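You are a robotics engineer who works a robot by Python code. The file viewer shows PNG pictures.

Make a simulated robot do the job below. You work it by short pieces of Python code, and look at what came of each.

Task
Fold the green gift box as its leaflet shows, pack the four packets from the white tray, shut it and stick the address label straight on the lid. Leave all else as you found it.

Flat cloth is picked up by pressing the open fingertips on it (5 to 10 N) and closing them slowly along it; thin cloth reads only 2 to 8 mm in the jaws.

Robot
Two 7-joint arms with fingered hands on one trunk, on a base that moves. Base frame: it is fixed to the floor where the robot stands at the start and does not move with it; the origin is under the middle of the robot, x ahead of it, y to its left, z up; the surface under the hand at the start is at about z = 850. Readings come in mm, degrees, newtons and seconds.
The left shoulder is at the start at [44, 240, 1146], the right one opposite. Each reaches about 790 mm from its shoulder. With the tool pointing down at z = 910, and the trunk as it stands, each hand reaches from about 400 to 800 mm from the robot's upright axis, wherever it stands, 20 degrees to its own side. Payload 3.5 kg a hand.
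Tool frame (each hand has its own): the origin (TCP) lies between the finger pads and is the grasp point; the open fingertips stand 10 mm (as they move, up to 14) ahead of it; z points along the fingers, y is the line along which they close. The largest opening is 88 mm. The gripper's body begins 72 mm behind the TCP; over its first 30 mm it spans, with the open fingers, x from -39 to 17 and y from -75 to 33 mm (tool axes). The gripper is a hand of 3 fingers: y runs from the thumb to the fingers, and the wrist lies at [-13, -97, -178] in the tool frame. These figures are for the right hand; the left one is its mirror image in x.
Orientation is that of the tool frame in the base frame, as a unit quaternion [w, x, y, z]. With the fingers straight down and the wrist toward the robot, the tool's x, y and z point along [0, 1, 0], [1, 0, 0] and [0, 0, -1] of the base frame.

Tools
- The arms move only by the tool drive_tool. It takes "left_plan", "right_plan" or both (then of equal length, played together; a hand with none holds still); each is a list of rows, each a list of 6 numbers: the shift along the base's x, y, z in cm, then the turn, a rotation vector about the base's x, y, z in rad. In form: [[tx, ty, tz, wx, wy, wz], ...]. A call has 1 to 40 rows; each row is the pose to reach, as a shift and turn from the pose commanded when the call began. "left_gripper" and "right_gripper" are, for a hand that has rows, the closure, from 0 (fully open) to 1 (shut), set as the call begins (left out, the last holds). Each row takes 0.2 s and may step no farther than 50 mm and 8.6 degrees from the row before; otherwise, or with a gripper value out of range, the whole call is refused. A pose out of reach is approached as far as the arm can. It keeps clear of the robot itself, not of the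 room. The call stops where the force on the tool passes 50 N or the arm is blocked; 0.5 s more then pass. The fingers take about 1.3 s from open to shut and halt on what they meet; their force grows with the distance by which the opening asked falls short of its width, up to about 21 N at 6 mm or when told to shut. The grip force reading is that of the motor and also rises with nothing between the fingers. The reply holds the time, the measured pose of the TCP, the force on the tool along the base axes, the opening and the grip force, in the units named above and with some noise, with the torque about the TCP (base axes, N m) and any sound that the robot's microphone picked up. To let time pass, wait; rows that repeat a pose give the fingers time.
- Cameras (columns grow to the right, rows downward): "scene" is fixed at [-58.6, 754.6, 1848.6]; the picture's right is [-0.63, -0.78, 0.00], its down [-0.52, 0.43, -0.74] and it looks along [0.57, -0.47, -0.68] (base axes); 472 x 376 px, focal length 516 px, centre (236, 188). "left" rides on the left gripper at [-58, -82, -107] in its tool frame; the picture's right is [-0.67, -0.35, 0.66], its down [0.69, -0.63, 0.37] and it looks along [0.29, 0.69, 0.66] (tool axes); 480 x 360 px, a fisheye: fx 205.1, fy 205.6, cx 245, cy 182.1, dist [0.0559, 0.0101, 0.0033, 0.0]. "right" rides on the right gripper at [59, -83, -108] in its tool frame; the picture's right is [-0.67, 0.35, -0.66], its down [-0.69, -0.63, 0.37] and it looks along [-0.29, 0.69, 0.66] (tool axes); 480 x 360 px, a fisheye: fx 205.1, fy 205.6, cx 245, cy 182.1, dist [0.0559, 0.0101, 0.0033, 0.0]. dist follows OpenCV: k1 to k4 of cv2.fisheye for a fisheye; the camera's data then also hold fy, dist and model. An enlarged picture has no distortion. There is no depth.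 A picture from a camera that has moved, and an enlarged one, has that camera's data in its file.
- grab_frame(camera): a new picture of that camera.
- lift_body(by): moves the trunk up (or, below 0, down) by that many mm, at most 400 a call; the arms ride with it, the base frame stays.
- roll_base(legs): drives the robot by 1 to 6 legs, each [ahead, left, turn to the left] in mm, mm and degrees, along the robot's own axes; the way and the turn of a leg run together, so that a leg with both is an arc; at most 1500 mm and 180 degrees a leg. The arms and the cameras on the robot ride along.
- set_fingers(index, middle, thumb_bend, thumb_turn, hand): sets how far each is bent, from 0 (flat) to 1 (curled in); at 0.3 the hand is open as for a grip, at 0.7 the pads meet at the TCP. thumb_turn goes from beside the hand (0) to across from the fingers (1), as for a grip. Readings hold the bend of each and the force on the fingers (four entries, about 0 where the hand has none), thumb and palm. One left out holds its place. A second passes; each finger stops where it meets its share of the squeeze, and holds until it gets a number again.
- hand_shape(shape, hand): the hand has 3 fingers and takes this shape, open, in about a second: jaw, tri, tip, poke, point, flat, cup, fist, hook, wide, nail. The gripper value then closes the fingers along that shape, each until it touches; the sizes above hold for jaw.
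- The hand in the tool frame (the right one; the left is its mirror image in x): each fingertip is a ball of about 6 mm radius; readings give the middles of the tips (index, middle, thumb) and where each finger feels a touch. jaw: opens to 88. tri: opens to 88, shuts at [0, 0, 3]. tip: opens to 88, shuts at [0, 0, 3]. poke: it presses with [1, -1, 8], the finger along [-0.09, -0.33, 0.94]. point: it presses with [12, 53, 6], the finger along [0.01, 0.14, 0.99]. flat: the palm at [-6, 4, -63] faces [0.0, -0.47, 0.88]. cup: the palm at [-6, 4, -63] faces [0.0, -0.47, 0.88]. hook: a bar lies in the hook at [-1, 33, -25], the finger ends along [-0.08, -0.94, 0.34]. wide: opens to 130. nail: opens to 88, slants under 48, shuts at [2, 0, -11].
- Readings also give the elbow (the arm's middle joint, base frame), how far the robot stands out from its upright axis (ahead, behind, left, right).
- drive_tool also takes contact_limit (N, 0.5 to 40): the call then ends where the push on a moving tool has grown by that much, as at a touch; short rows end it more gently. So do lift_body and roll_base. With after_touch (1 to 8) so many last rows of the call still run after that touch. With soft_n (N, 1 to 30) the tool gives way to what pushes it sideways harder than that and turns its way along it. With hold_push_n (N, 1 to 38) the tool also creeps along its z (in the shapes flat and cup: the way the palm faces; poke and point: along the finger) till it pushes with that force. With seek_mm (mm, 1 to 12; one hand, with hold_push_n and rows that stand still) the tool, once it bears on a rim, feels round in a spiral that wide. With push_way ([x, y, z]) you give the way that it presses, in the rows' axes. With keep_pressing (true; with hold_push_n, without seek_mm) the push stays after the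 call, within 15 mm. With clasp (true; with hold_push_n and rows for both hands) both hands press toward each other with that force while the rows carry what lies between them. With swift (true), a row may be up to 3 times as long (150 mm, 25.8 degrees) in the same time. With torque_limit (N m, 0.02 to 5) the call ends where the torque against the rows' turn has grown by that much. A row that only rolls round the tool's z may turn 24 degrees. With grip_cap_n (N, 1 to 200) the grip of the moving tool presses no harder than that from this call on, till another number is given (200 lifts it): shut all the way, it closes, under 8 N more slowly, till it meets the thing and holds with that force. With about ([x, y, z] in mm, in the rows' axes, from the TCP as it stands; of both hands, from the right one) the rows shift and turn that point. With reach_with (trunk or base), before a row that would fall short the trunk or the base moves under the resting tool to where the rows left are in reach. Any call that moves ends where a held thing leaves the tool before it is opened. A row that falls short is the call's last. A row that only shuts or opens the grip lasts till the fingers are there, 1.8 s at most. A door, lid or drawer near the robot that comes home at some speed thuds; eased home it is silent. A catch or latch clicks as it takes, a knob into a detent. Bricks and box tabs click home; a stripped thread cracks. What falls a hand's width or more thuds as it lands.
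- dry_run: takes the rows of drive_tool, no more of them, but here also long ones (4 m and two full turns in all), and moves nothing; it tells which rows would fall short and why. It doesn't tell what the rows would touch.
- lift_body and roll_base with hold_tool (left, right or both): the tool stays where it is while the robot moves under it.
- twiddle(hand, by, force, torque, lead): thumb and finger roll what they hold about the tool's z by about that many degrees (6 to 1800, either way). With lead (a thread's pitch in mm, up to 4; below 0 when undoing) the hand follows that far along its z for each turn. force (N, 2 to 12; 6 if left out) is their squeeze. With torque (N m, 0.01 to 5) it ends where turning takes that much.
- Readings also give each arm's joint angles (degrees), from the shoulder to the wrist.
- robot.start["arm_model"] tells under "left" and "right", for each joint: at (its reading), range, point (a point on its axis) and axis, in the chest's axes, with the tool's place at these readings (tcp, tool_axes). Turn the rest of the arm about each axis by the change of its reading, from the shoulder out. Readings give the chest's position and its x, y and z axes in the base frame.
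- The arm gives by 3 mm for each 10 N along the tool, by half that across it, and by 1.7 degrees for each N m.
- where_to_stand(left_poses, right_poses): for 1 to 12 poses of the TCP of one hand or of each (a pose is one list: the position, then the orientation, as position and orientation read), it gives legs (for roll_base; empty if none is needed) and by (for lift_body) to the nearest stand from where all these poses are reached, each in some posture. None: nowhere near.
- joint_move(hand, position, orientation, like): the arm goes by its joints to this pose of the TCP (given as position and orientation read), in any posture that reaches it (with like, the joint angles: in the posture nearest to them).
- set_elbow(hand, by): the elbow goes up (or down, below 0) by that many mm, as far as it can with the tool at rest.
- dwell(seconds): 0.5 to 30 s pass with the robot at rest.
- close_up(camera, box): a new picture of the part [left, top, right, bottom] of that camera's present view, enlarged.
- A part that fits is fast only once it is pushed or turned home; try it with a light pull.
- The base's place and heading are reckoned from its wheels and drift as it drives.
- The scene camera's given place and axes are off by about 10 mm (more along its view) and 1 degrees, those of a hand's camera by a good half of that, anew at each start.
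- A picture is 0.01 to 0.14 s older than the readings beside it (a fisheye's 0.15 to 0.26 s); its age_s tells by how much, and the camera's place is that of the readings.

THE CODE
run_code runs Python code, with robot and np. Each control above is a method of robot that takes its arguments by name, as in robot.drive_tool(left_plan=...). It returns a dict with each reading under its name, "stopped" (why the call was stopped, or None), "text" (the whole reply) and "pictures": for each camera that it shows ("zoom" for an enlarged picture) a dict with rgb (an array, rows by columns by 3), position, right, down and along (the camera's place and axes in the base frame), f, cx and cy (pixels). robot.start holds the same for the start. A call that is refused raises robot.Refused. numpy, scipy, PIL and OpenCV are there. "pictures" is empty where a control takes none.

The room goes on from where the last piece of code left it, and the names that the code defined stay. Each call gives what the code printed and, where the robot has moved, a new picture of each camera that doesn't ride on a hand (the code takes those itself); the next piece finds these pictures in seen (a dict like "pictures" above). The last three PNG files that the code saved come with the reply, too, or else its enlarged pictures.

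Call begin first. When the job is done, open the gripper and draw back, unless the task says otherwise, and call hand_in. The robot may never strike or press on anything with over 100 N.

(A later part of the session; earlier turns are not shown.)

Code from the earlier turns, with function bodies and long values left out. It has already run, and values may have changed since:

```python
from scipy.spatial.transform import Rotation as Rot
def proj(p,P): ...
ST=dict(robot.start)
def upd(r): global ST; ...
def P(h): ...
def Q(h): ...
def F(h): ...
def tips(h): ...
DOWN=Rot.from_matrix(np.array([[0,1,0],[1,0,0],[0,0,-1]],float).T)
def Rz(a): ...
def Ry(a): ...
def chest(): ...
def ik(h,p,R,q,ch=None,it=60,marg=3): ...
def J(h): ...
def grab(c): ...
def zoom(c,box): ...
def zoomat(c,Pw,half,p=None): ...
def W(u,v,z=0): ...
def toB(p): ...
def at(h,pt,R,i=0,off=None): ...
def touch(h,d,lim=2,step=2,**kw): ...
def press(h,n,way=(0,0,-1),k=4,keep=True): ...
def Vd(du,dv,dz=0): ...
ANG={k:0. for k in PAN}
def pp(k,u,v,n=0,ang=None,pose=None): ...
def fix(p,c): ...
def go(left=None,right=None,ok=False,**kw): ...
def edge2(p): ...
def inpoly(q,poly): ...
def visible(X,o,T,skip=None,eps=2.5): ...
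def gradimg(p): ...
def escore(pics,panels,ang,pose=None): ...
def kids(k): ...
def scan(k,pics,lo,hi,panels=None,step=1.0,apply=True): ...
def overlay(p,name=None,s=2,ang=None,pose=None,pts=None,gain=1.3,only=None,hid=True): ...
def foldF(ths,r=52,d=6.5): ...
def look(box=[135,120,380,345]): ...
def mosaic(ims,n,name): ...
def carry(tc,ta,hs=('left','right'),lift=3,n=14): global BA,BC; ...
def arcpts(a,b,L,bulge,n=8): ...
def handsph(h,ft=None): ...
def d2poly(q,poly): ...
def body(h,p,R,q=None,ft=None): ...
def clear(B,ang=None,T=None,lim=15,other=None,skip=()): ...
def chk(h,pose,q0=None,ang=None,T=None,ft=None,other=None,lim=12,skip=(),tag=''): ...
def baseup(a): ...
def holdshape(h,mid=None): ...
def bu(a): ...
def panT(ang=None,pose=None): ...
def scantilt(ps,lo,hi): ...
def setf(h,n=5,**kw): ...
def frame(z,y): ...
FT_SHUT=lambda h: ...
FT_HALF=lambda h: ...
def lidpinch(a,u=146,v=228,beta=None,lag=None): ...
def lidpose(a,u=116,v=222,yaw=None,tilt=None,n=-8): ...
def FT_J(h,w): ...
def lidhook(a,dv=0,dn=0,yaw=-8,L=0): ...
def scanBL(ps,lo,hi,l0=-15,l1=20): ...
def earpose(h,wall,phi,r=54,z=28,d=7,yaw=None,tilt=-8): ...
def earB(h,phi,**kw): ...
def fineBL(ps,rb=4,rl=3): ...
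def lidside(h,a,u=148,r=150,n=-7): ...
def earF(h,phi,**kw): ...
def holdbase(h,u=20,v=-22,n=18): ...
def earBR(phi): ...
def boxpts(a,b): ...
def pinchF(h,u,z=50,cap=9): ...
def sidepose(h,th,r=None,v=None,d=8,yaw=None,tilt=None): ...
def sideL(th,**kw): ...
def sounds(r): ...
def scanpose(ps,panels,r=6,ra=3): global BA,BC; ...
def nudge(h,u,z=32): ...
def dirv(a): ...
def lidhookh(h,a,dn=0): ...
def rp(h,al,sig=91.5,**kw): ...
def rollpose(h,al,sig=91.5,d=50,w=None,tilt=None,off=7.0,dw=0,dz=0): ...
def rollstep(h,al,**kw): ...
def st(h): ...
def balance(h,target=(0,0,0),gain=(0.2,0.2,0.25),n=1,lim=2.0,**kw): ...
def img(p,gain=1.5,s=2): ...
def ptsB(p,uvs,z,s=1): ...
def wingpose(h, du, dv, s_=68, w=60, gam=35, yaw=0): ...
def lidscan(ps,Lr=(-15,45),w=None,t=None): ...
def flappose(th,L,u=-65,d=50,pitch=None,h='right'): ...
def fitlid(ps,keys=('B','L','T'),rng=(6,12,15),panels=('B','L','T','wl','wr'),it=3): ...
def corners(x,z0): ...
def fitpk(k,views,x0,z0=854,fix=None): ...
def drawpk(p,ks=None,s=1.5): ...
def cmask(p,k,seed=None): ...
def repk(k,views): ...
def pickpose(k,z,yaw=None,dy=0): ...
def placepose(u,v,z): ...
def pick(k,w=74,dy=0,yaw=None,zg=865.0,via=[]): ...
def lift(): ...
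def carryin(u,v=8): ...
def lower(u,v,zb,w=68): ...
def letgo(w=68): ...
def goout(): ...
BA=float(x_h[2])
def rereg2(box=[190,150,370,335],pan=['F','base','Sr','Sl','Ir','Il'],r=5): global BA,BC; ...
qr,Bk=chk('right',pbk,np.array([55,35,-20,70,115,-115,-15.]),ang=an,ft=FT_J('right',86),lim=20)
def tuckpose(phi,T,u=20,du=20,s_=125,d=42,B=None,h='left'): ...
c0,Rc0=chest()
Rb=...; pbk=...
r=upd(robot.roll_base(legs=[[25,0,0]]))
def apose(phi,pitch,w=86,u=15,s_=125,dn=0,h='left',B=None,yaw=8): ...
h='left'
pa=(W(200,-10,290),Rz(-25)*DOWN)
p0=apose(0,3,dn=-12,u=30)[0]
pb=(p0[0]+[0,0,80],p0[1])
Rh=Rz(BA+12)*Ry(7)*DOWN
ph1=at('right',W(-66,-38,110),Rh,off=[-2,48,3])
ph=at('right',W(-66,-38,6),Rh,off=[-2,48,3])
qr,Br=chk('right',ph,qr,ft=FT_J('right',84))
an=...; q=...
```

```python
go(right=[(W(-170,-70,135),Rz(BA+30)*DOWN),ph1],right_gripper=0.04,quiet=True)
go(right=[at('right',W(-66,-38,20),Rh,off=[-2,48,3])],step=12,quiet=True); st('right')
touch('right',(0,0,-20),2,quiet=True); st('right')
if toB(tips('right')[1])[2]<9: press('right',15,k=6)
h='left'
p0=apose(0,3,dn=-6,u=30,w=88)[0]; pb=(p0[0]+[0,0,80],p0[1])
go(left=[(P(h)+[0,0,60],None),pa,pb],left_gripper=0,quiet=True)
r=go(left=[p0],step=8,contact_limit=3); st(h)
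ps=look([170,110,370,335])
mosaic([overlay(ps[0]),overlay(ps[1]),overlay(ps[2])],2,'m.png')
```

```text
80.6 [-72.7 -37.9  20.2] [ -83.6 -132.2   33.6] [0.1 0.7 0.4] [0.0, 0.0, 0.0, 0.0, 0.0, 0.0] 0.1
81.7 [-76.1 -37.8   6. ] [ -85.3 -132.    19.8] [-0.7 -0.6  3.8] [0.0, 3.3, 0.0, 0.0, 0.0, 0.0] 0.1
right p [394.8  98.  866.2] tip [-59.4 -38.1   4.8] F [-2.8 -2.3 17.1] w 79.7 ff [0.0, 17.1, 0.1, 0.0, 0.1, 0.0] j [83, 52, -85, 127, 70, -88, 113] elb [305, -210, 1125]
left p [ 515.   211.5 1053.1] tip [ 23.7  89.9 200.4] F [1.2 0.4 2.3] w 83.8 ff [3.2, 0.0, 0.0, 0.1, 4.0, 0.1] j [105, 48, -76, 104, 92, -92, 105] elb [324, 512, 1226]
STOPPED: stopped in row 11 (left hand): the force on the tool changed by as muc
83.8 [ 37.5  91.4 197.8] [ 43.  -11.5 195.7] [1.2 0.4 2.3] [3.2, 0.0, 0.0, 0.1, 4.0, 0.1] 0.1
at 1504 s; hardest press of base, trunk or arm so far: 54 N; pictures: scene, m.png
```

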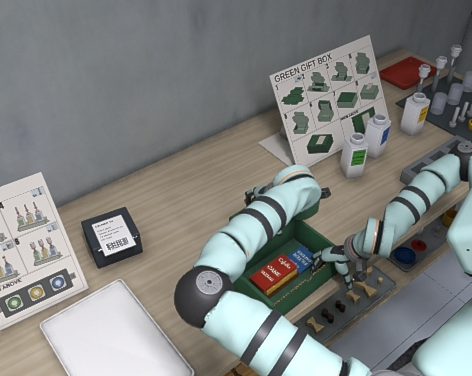

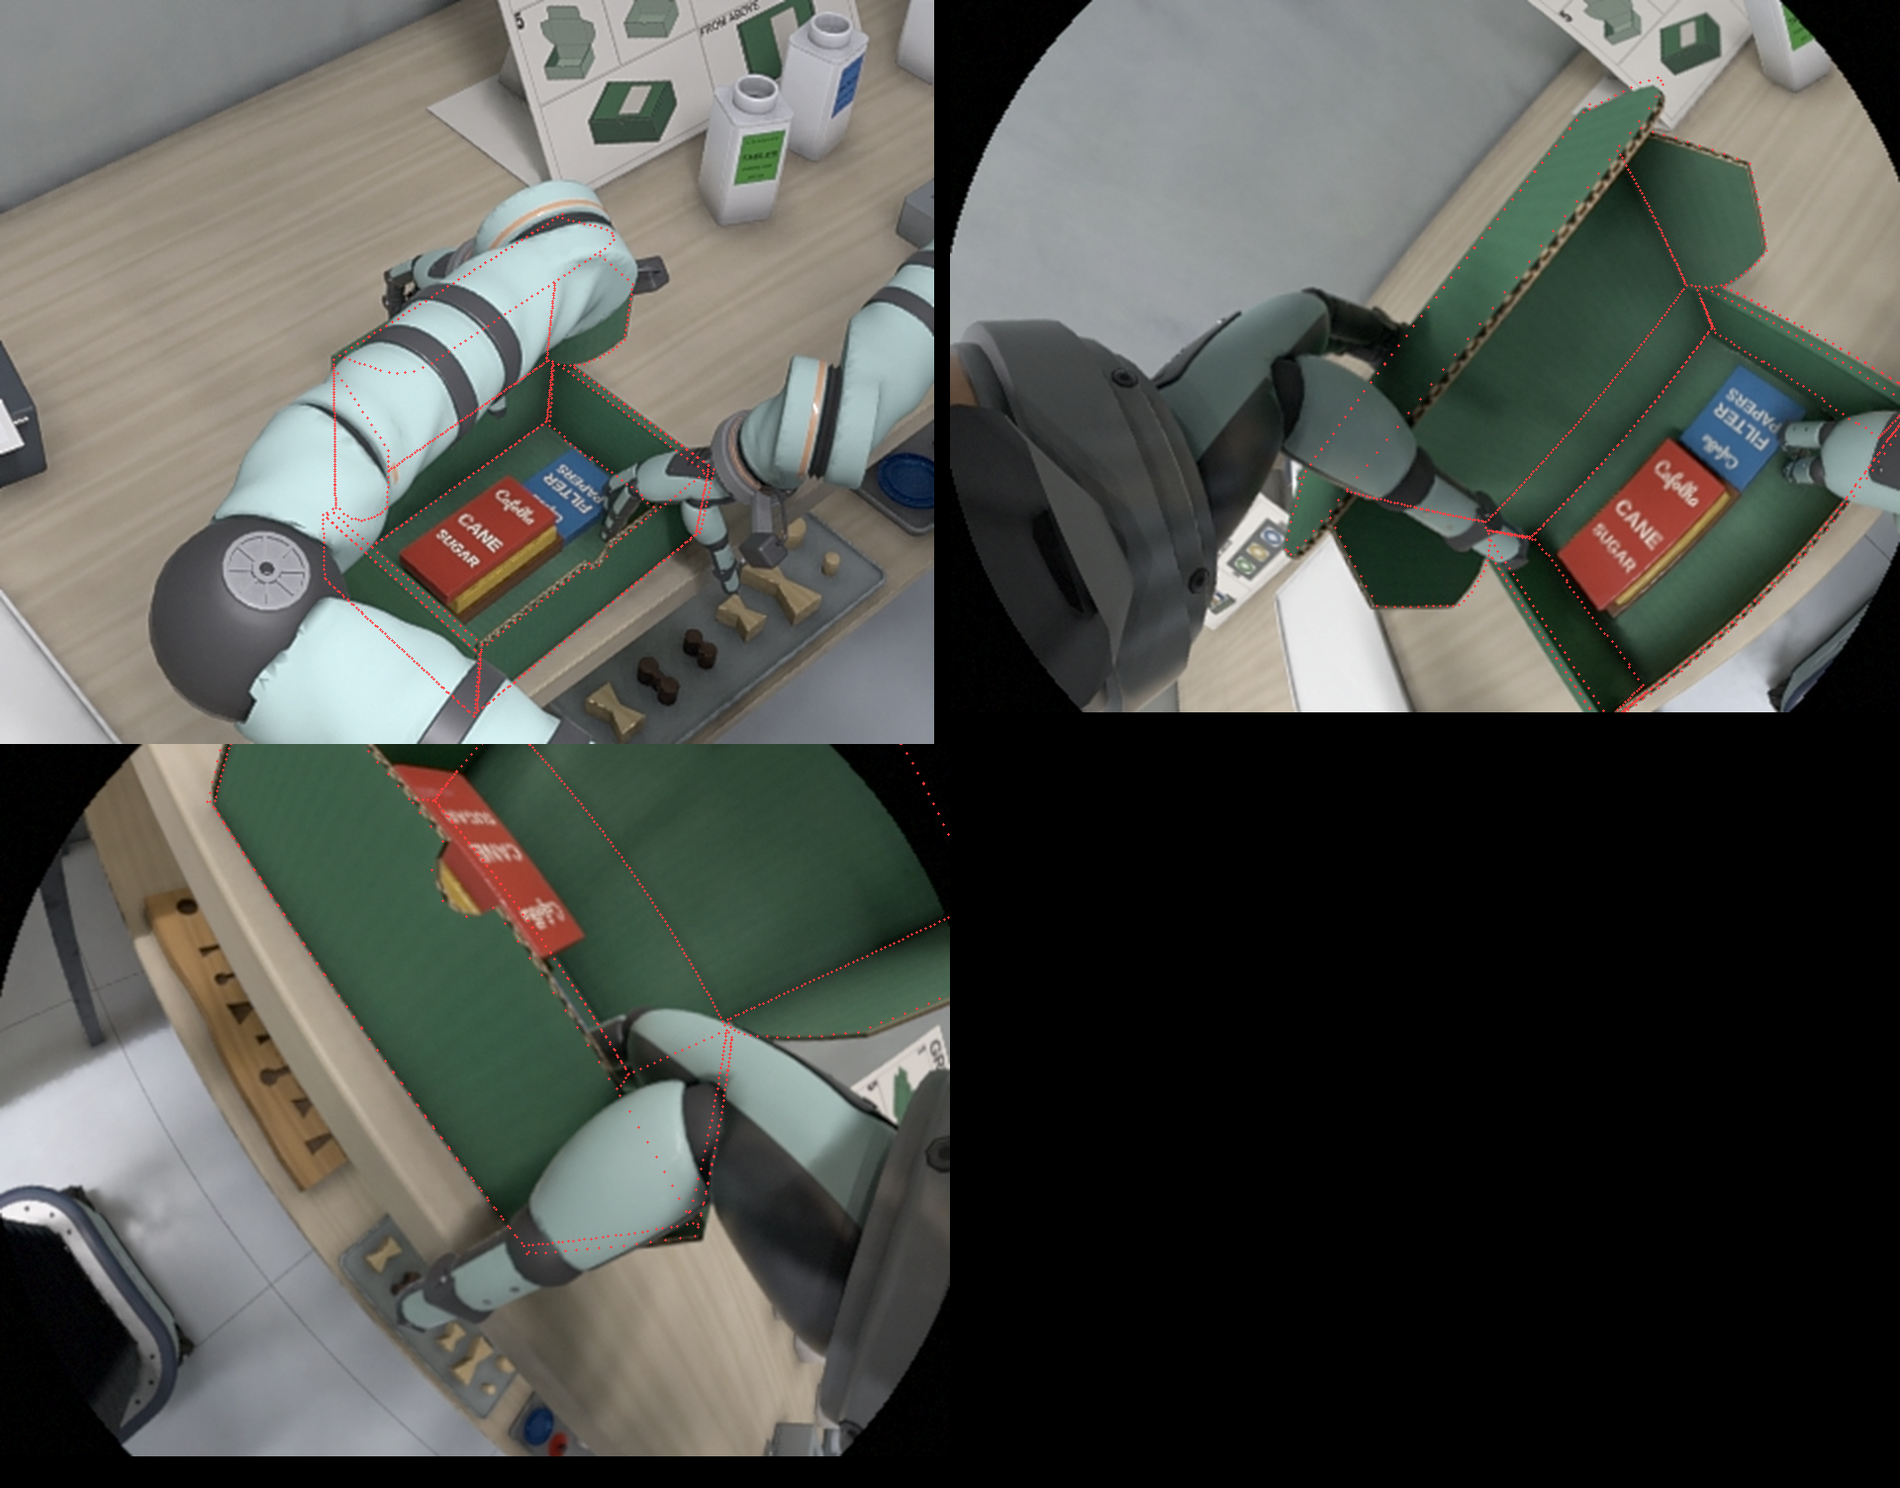

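```python
h='left'
go(left=[apose(0,3,dn=-3,u=30,w=88,s_=135)[0]],step=4,quiet=True); st(h)
for phi in (4,8,12,15,18,20):
    go(left=[apose(phi,3,u=30,w=88,s_=134)[0]],step=4,quiet=True,hold=1); print(phi,end=' '); st(h)
    if np.linalg.norm(F(h))>6: break
upd(robot.dwell(seconds=0.5)); print(ST['left_mean force'])
ANG['L']=phi+90-ANG['B']
def wingpics():
    return [zoomat('scene',W(108,62,76),14),zoomat('left',W(-108,62,76),22),zoomat('right',W(-108,62,76),25)]
wp=wingpics(); pl_=grab('left')
mosaic([img(a,1.6,1.6) for a in wp]+[overlay(pl_,s=1.6)],2,'m.png')
```

```text
85.0 [ 36.3  88.8 204.3] [ 40.8 -11.4 202.6] [-1.   0.6  1.7] [2.2, 0.0, 0.0, 0.0, 1.6, 0.1] 0.1
4 80.7 [ 35.9  74.1 204. ] [ 40.4 -26.1 201.8] [-2.   1.7  0.3] [1.4, 0.0, 0.0, 0.1, 0.4, 0.0] 0.0
8 80.7 [ 37.3  68.  202.7] [ 42.1 -32.2 201.4] [-0.5  1.2 -0.6] [2.1, 0.1, 0.1, 0.0, 0.7, 0.1] 0.1
12 84.4 [ 35.4  58.1 201. ] [ 40.2 -43.5 198.9] [ 0.9  1.2 -0.7] [1.7, 0.0, 0.0, 0.0, 0.7, 0.0] 0.1
15 78.7 [ 37.8  50.  200.4] [ 42.8 -49.5 199.5] [-1.3  3.1 -0.3] [2.0, 0.1, 0.1, 0.0, 0.2, 0.1] 0.0
18 84.9 [ 37.7  44.7 200.4] [ 42.7 -57.1 199.3] [-0.9  2.2  0.4] [3.1, 0.1, 0.0, 0.1, 0.8, 0.1] 0.0
20 79.6 [ 35.9  38.9 197.7] [ 41.4 -61.4 195.7] [-0.2  2.5  0.2] [2.5, 0.1, 0.1, 0.0, 0.2, 0.1] 0.0
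[1.99, 1.29, -0.24]
at 1513 s; hardest press of base, trunk or arm so far: 54 N; pictures: scene, m.png
```

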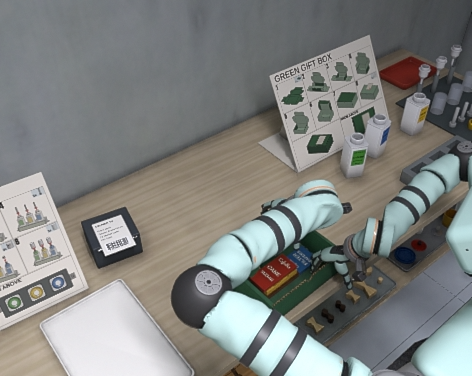

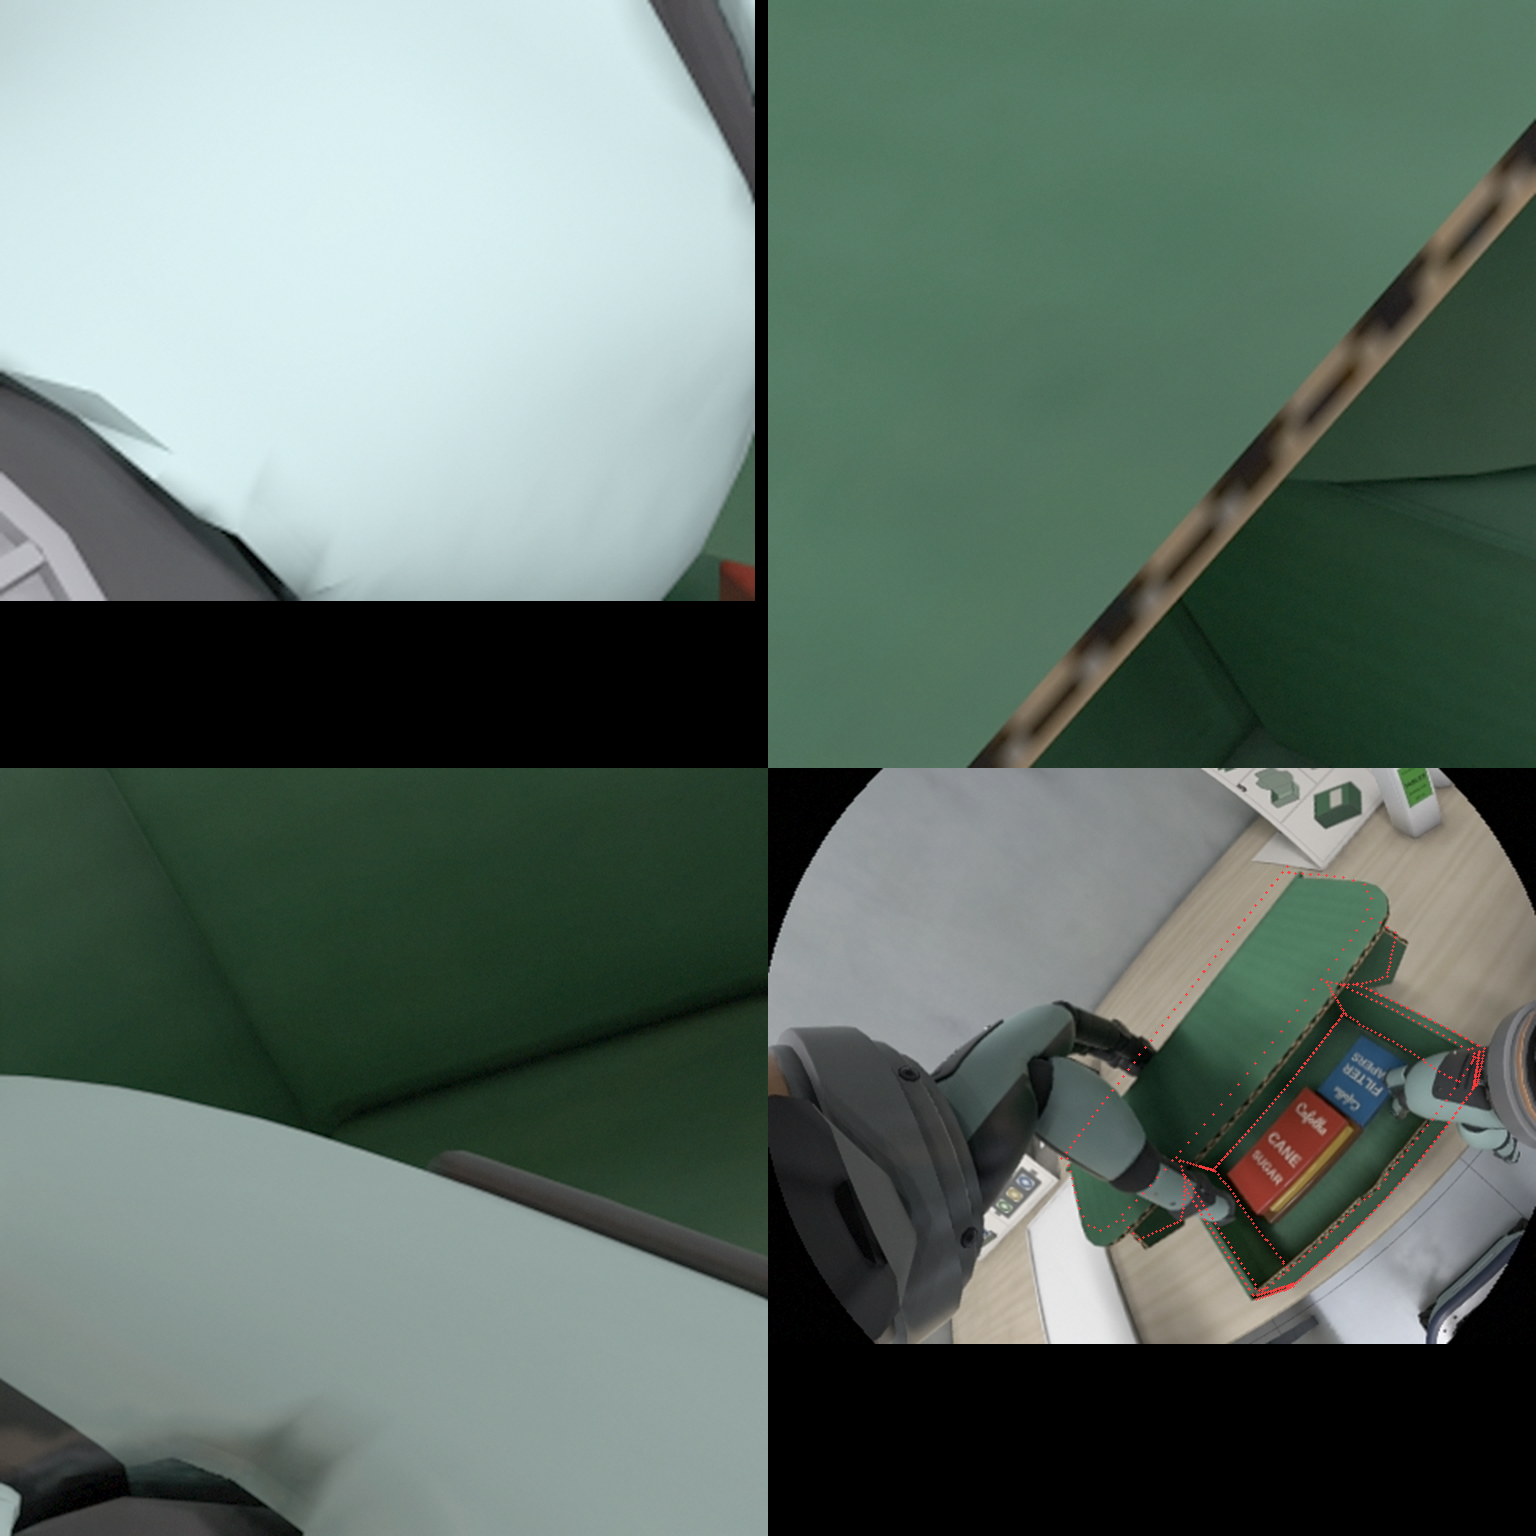

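```python
h='left'
def lidstate(box=[170,110,370,335],rng=(4,8,8)):
    ps=look(box); fitlid(ps,rng=rng); scan('wl',ps,60,100); scan('wr',ps,60,100); return ps
ps=lidstate()
for phi in (22,24,26,28):
    go(left=[apose(phi,4,u=30,w=88,s_=134)[0]],step=3,quiet=True,hold=3); print(phi,end=' '); st(h)
    if np.linalg.norm(F(h))>5.5: break
ANG['L']+=phi-20
ps=lidstate()
mosaic([overlay(ps[0]),overlay(ps[1]),overlay(ps[2]),img(zoomat('left',W(-108,45,80),30),1.6,1.5)],2,'m.png')
```

```text
{'B': np.float64(90.4), 'L': np.float64(22.3), 'T': np.float64(61.4)} 556
wl = 79.0 score 75.0 median 63.0
wr = 83.0 score 83.0 median 58.0
22 81.2 [ 36.8  34.6 195.7] [ 41.4 -65.7 193.6] [-0.1  3.   3.1] [4.0, 0.0, 0.0, 0.0, 0.0, 0.1] 0.2
24 80.9 [ 36.7  27.1 194.8] [ 41.4 -73.2 191.8] [0.5 2.9 0.4] [4.1, 0.0, 0.0, 0.0, 0.0, 0.0] 0.1
26 80.9 [ 37.1  25.8 193.9] [ 42.3 -74.6 191.1] [0.1 3.  0.9] [4.3, 0.0, 0.0, 0.0, 0.0, 0.1] 0.1
28 80.2 [ 36.4  20.  188.7] [ 41.5 -80.3 186.5] [0.  1.9 0. ] [1.7, 0.0, 0.1, 0.0, 0.0, 0.1] 0.3
{'B': np.float64(88.8), 'L': np.float64(33.4), 'T': np.float64(57.8)} 479
wl = 63.0 score 54.0 median 47.0
wr = 86.0 score 78.0 median 57.0
at 1524 s; hardest press of base, trunk or arm so far: 54 N; pictures: scene, m.png
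```

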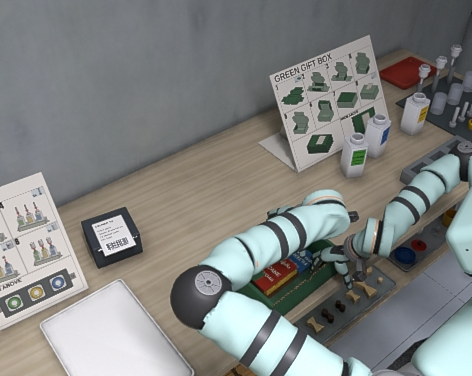

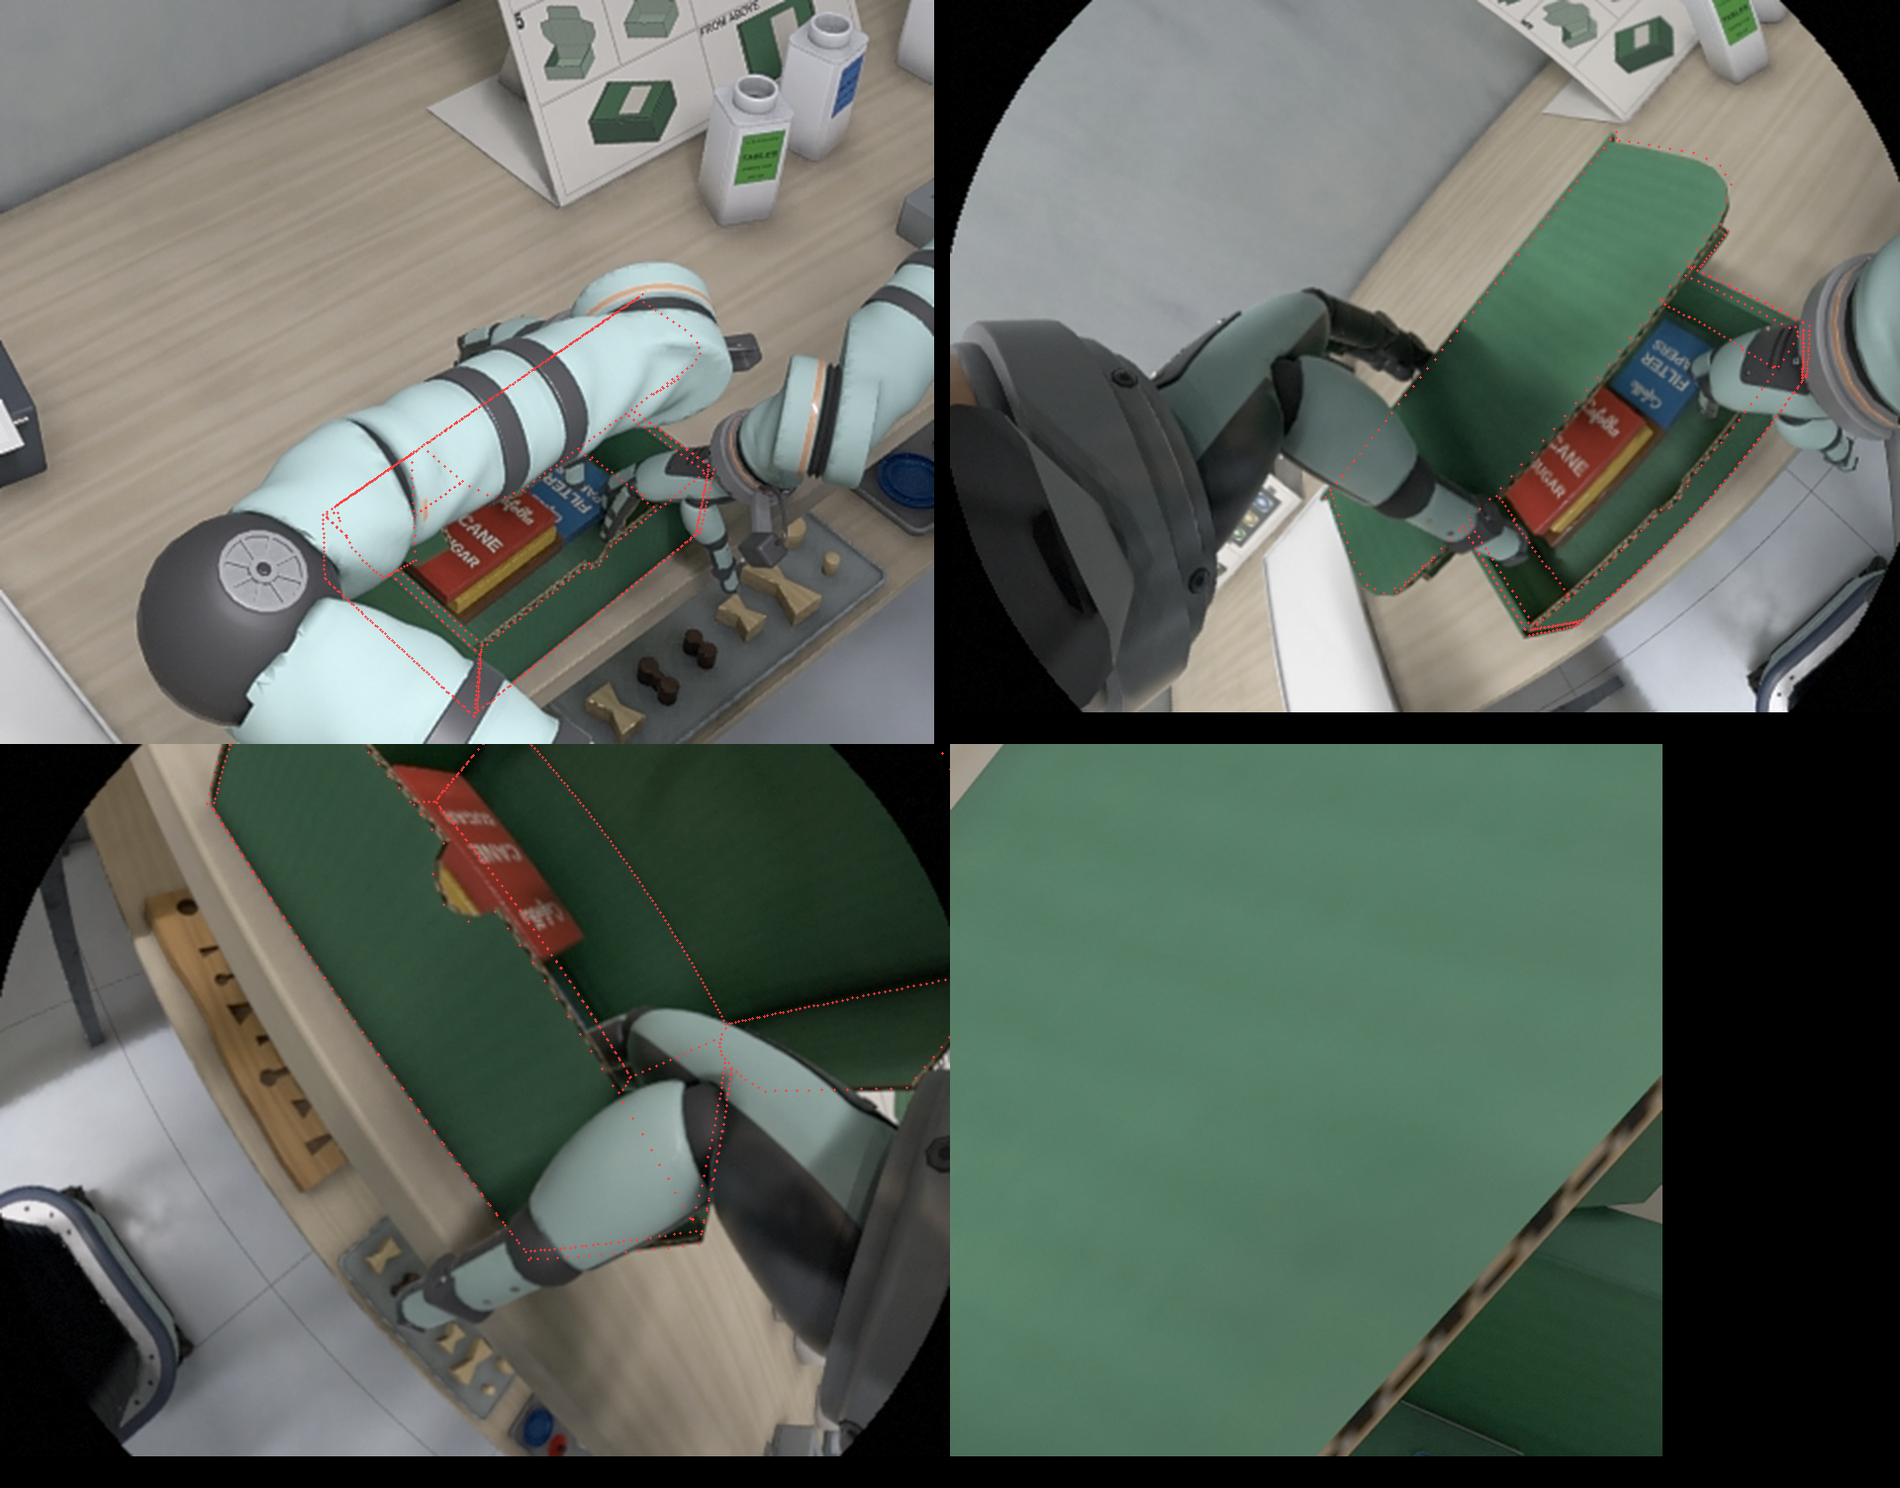

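```python
upd(robot.dwell(seconds=6)); print(ST['left_mean force'])
pr_=grab('right'); pl_=grab('left')
print(proj(pr_,W(108,40,80)),proj(pl_,pp('wl',170,268.5)))
z1=zoom('right',[150,0,330,110]); z2=zoomat('left',pp('wl',170,250),35,p=pl_); z3=zoomat('scene',W(110,30,90),30)
mosaic([overlay(z1,s=1.6,gain=2),overlay(z2,s=1.6,gain=2,ang=dict(ANG,wl=86)),img(z3,1.5,1.6)],2,'m.png')
```

```text
[1.14, 0.22, 0.64]
[245.78 -24.99] [225.15 298.75]
at 1532 s; hardest press of base, trunk or arm so far: 54 N; pictures: scene, m.png
```

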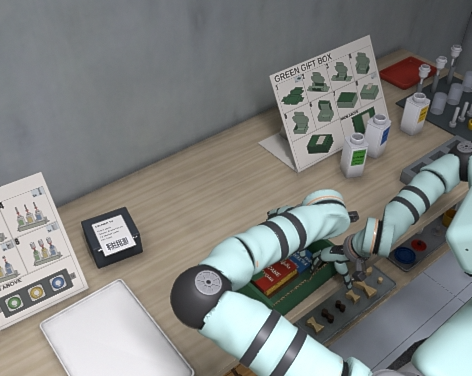

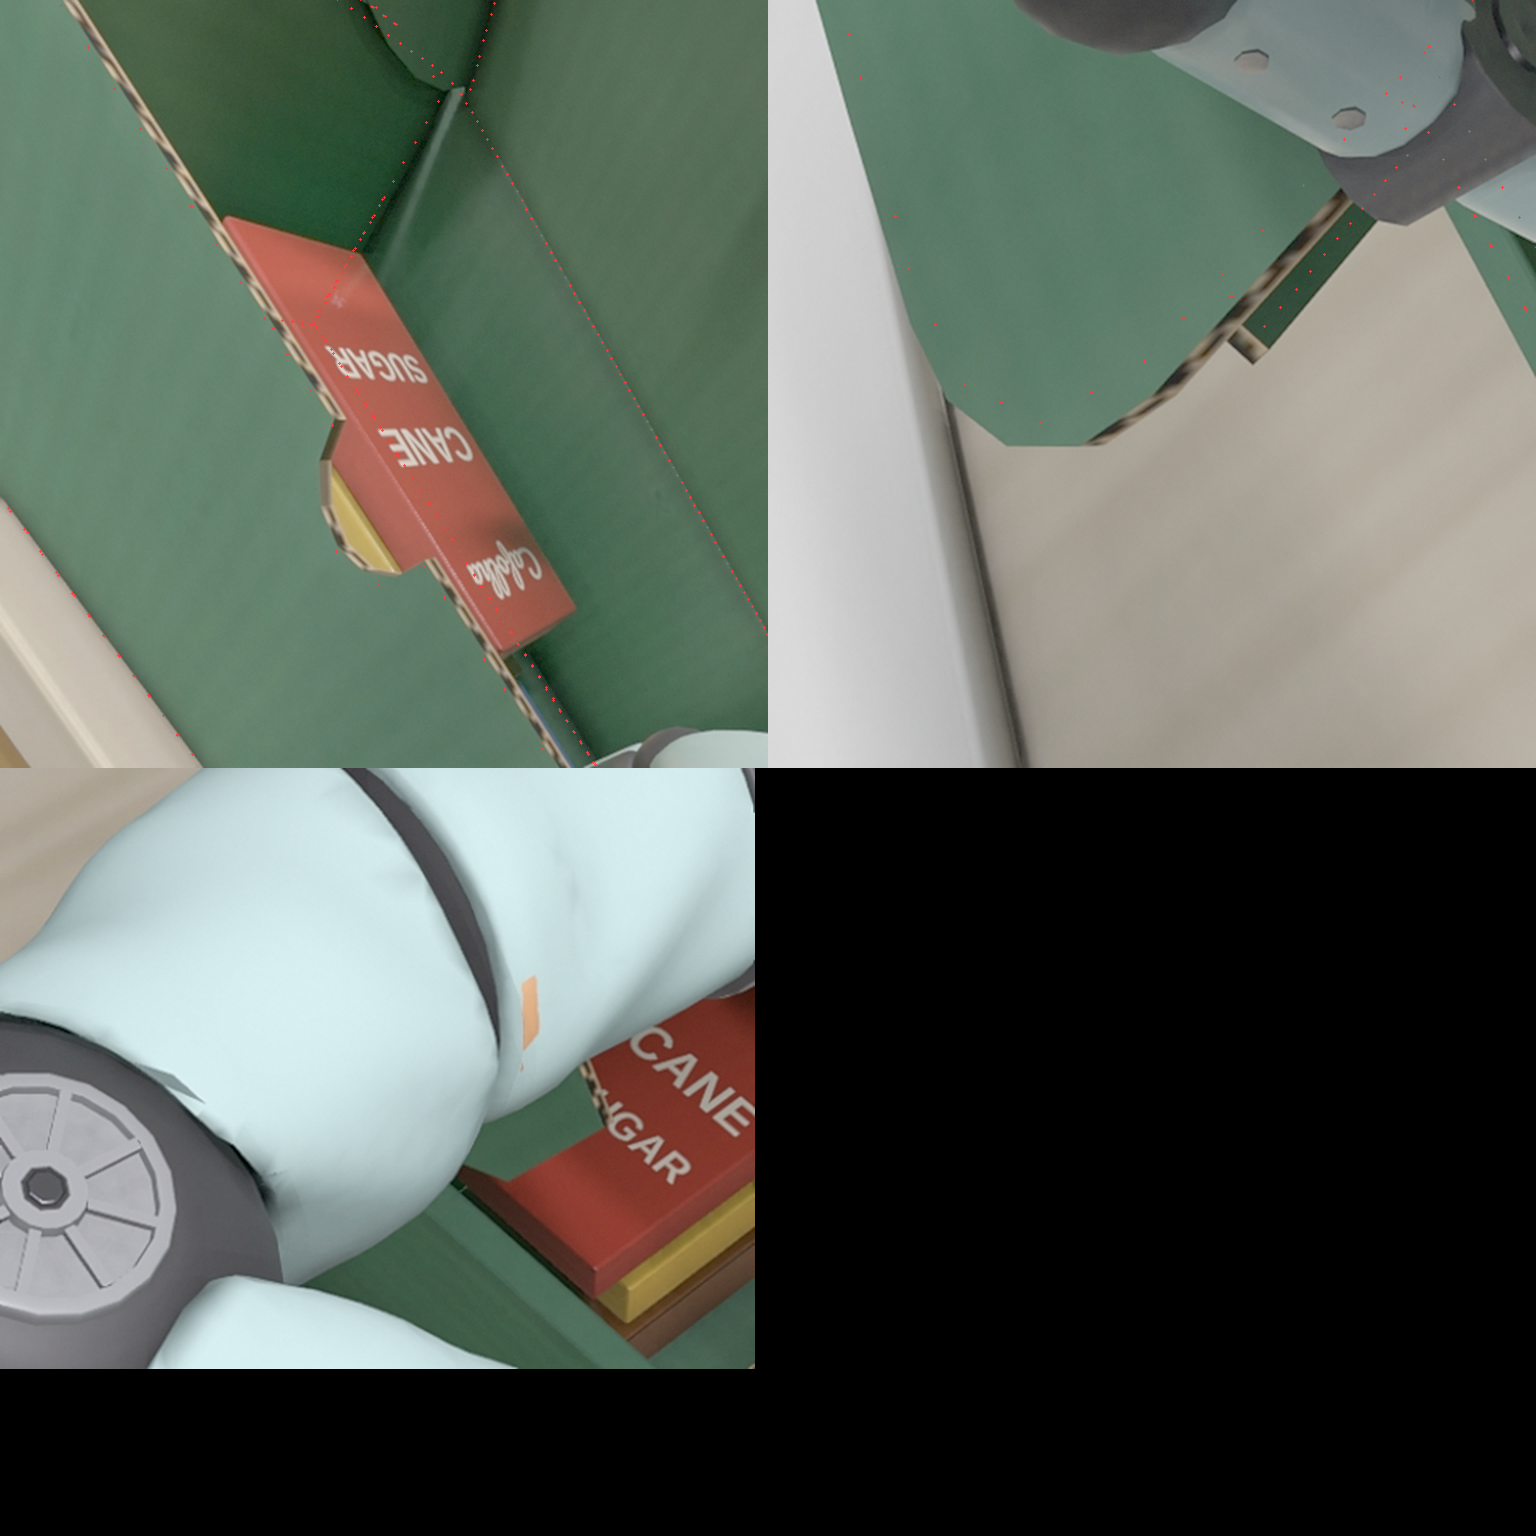

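```python
ANG.update(wl=86,wr=86,B=89.5,L=32.5,T=62)
Bl=body('left',P('left'),Q('left'),q=J('left'),ft=FT_J('left',84))
h='right'; q=J(h)
way=[(P(h)+[0,0,40],Q(h)),(P(h)+Vd(-3,-8,80),Q(h)),(P(h)+Vd(-40,-30,86),Q(h)),(W(-190,-85,110),Rz(BA+45)*DOWN),(W(-230,-20,130),Rz(BA+70)*DOWN)]
for po in way: q,B=chk(h,po,q,ft=FT_J(h,82),other=Bl,lim=20)
```

```text
right [88, 54, -83, 128, 77, -89, 113] e0 elb [306, -215, 1153] 
 right [93, 57, -81, 131, 85, -91, 113] e0 elb [301, -220, 1183] palm/T:13
 right [92, 66, -80, 139, 85, -89, 112] e0 elb [273, -257, 1190] middle/wr:11 indextip/F:14 middletip/Sr:14 middletip/Rr:14 middletip/Ir:14 middletip/F:15 middletip/eFr:16 indextip/Rr:17 indextip/Ir:17
 right [80, 88, -74, 131, 94, -50, 34] e0 elb [179, -329, 1197] 
 right [81, 81, -70, 103, 137, -63, -23] e0 elb [209, -313, 1185]
at 1532 s; hardest press of base, trunk or arm so far: 54 N; pictures: none, as the robot has not moved
```

```python
go(right=way[:2],step=12,quiet=True); st('left')
go(right=way[2:],step=15)
st('left')
ps=look([170,110,370,335])
scanpose(ps[1:],['F','base','Sr','Ir'],r=3,ra=1.5)
fitlid(ps[1:],rng=(4,6,8)); scan('wr',ps,70,100)
mosaic([overlay(ps[0]),overlay(ps[1]),overlay(ps[2]),overlay(zoomat('right',W(-60,10,110),75),s=1.5)],2,'m.png')
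```

```text
79.9 [ 36.7  20.3 187.9] [ 41.8 -80.  185.7] [-0.3  0.7  1. ] [1.0, 0.1, 0.1, 0.1, 0.0, 0.0] 0.0
right p [463.2 -55.5 981.9] tip [-182.4   -8.4  125.2] F [ 0.  -0.2  0.6] w 80.6 ff [0.0, 0.1, 0.1, 0.1, 0.1, 0.0] j [78, 81, -66, 104, 136, -65, -22] elb [205, -315, 1179]
79.9 [ 36.3  20.8 187.8] [ 41.4 -79.5 185.6] [ 0.3 -0.3  1.3] [1.5, 0.1, 0.1, 0.0, 0.3, 0.0] 0.1
pose [472.94 175.38   1.76]
{'B': np.float64(89.9), 'L': np.float64(30.8), 'T': np.float64(61.1)} 659
wr = 84.0 score 105.0 median 88.0
at 1541 s; hardest press of base, trunk or arm so far: 54 N; pictures: scene, m.png
```

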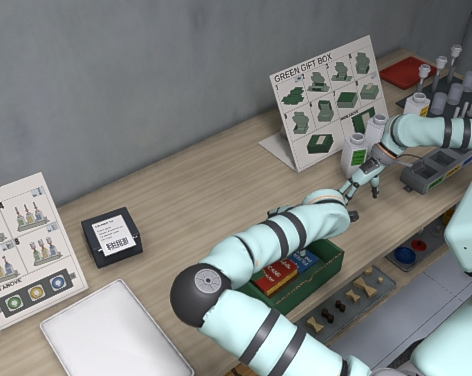

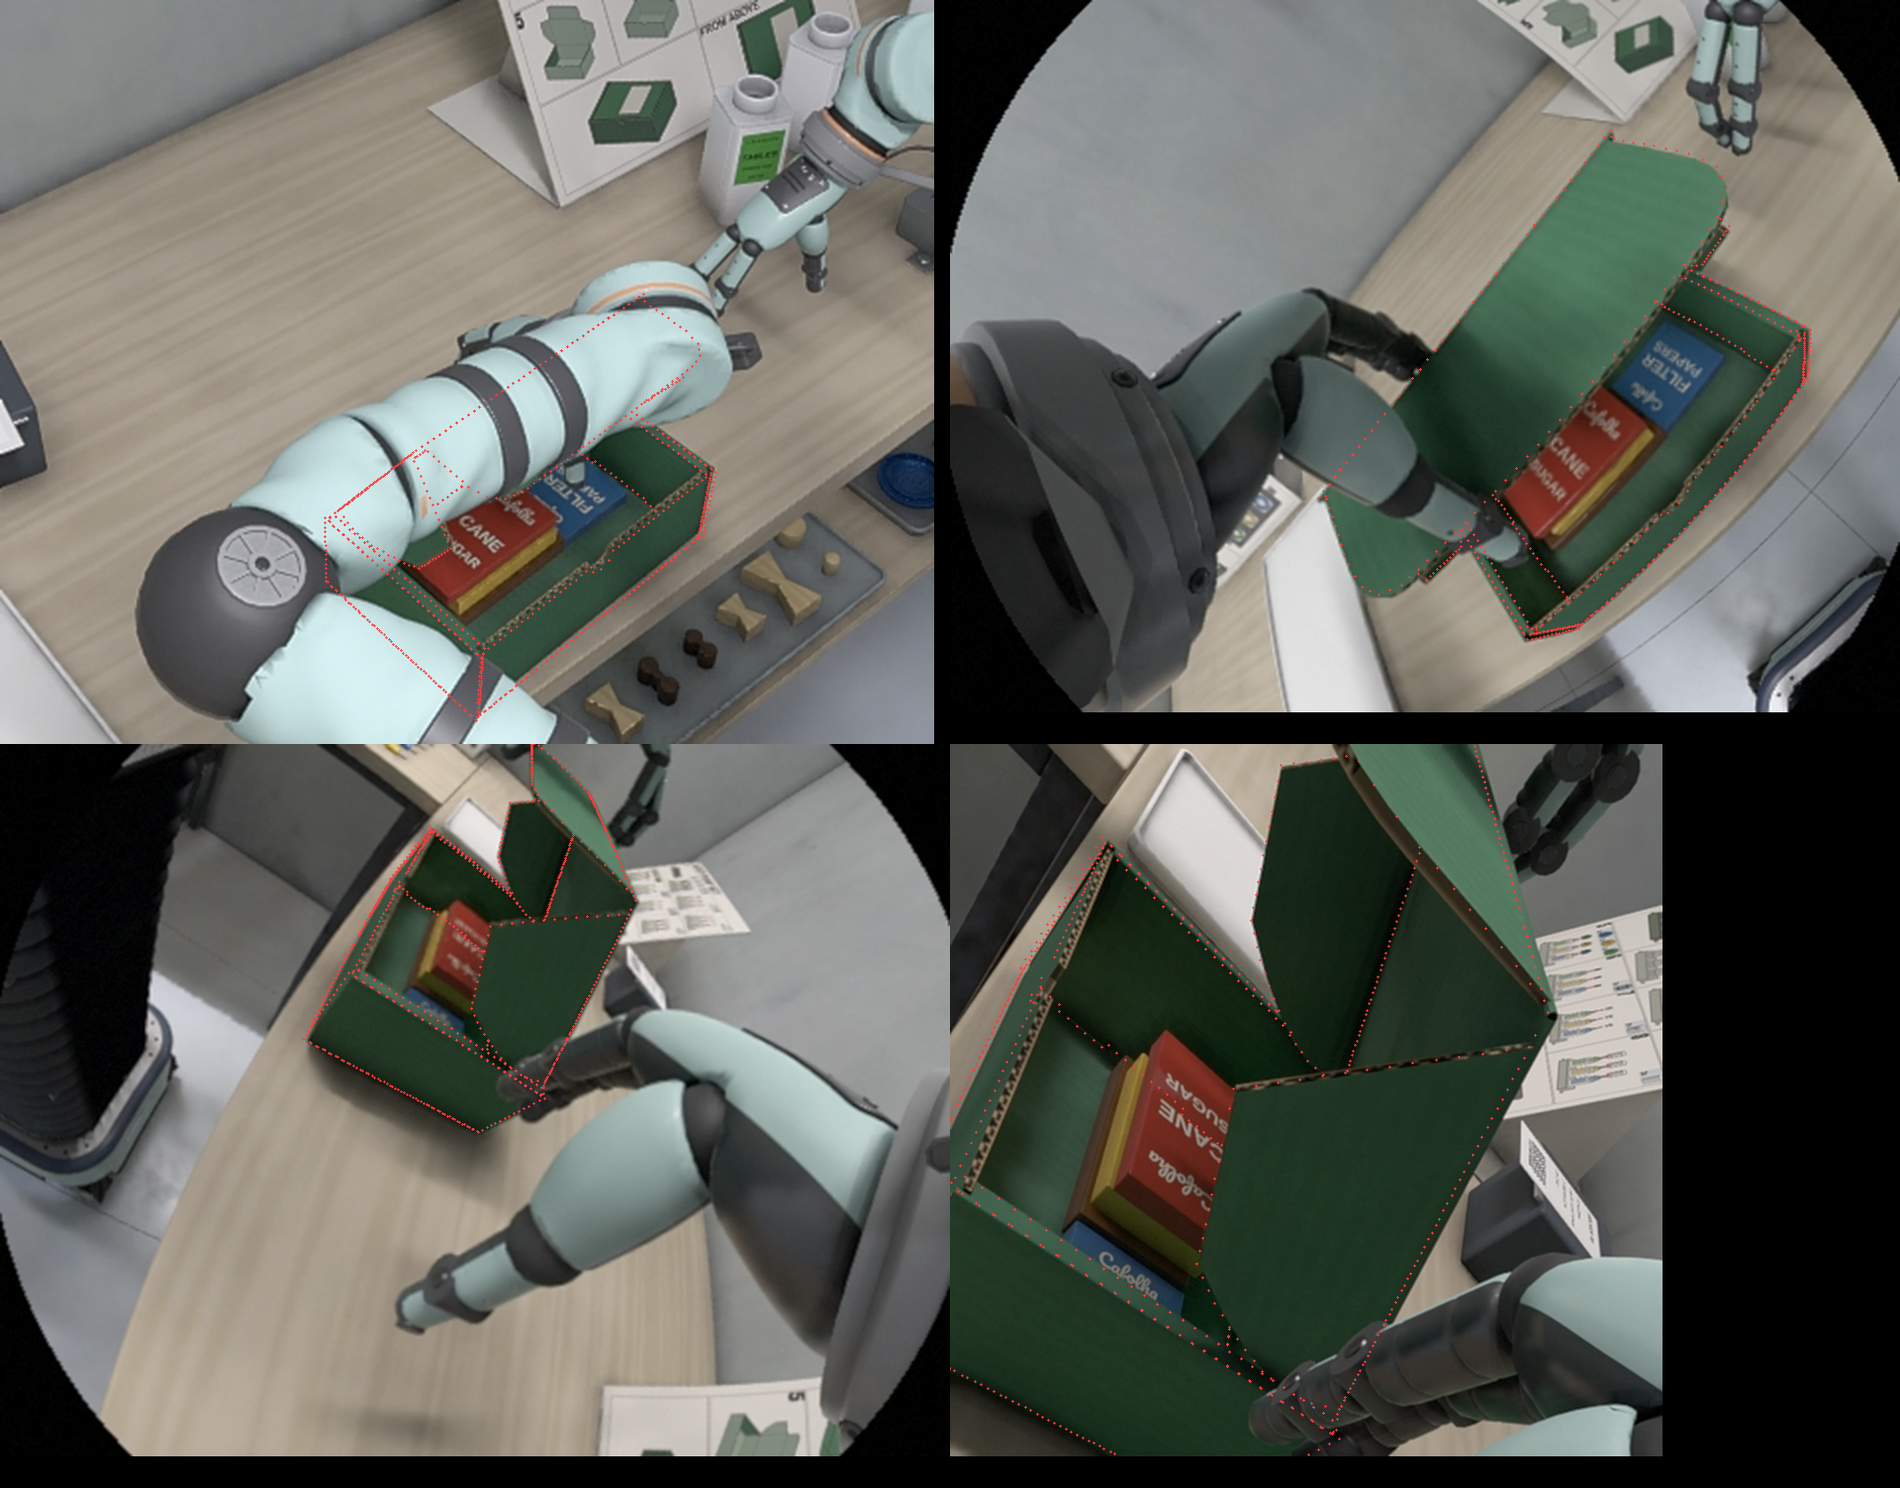

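```python
BC=np.array([475.3,174.8]); BA=1.85; ANG['B']=89.5
h='left'
for phi,s_,u in [(33,133,29),(37,132,27),(41,131,25),(45,130,23),(49,128,21),(53,127,19),(56,126,18)]:
    go(left=[apose(phi,4+(phi-30)*0.2,u=u,w=88,s_=s_,yaw=8+(phi-30)*0.3)[0]],step=2,quiet=True,hold=5); print(phi,end=' '); st(h)
    if np.linalg.norm(F(h))>5: break
ANG['L']=phi+1
ps=look([170,150,370,335])
fitlid(ps[1:],rng=(3,5,8)); scan('wr',ps,70,100); scan('wl',ps,70,100)
mosaic([overlay(ps[0]),overlay(ps[1]),overlay(ps[2]),overlay(zoomat('right',W(-60,-10,90),75),s=1.5)],2,'m.png')
```

```text
33 80.9 [ 35.8  11.2 186.3] [ 42.7 -89.  182.9] [1.  1.1 1.3] [1.5, 0.0, 0.0, 0.0, 0.0, 0.0] 0.0
37 80.1 [ 33.2   3.5 179.4] [ 42.4 -98.1 173.6] [0.8 1.2 1. ] [0.8, 0.1, 0.1, 0.0, 0.1, 0.1] 0.0
41 77.1 [ 32.3  -1.  172.5] [ 42.5 -99.7 165. ] [0.8 1.  1.6] [2.8, 0.0, 0.0, 0.0, 1.6, 0.0] 0.1
45 75.4 [ 30.   -8.2 166.2] [  41.5 -106.3  157.5] [0.7 0.5 3.3] [6.1, 0.1, 0.0, 0.1, 3.9, 0.0] 0.1
49 77.1 [ 27.6 -14.1 159.8] [  42.4 -112.2  150. ] [ 1.5 -0.7  3.2] [6.4, 0.1, 0.0, 0.0, 5.2, 0.0] 0.1
53 80.9 [ 24.3 -16.7 149.5] [  41.9 -115.4  139.6] [-0.6 -0.8  0.4] [0.5, 0.0, 0.1, 0.0, 0.1, 0.0] 0.1
56 85.1 [ 24.5 -19.9 146.2] [  43.6 -118.1  134.1] [-0.2  1.6  1.8] [1.5, 0.0, 0.0, 0.1, 0.1, 0.0] 0.1
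{'B': np.float64(92.8), 'L': np.float64(54.2), 'T': np.float64(57.1)} 714
wr = 70.0 score 94.0 median 93.0
wl = 98.0 score 81.0 median 72.0
at 1560 s; hardest press of base, trunk or arm so far: 54 N; pictures: scene, m.png
```

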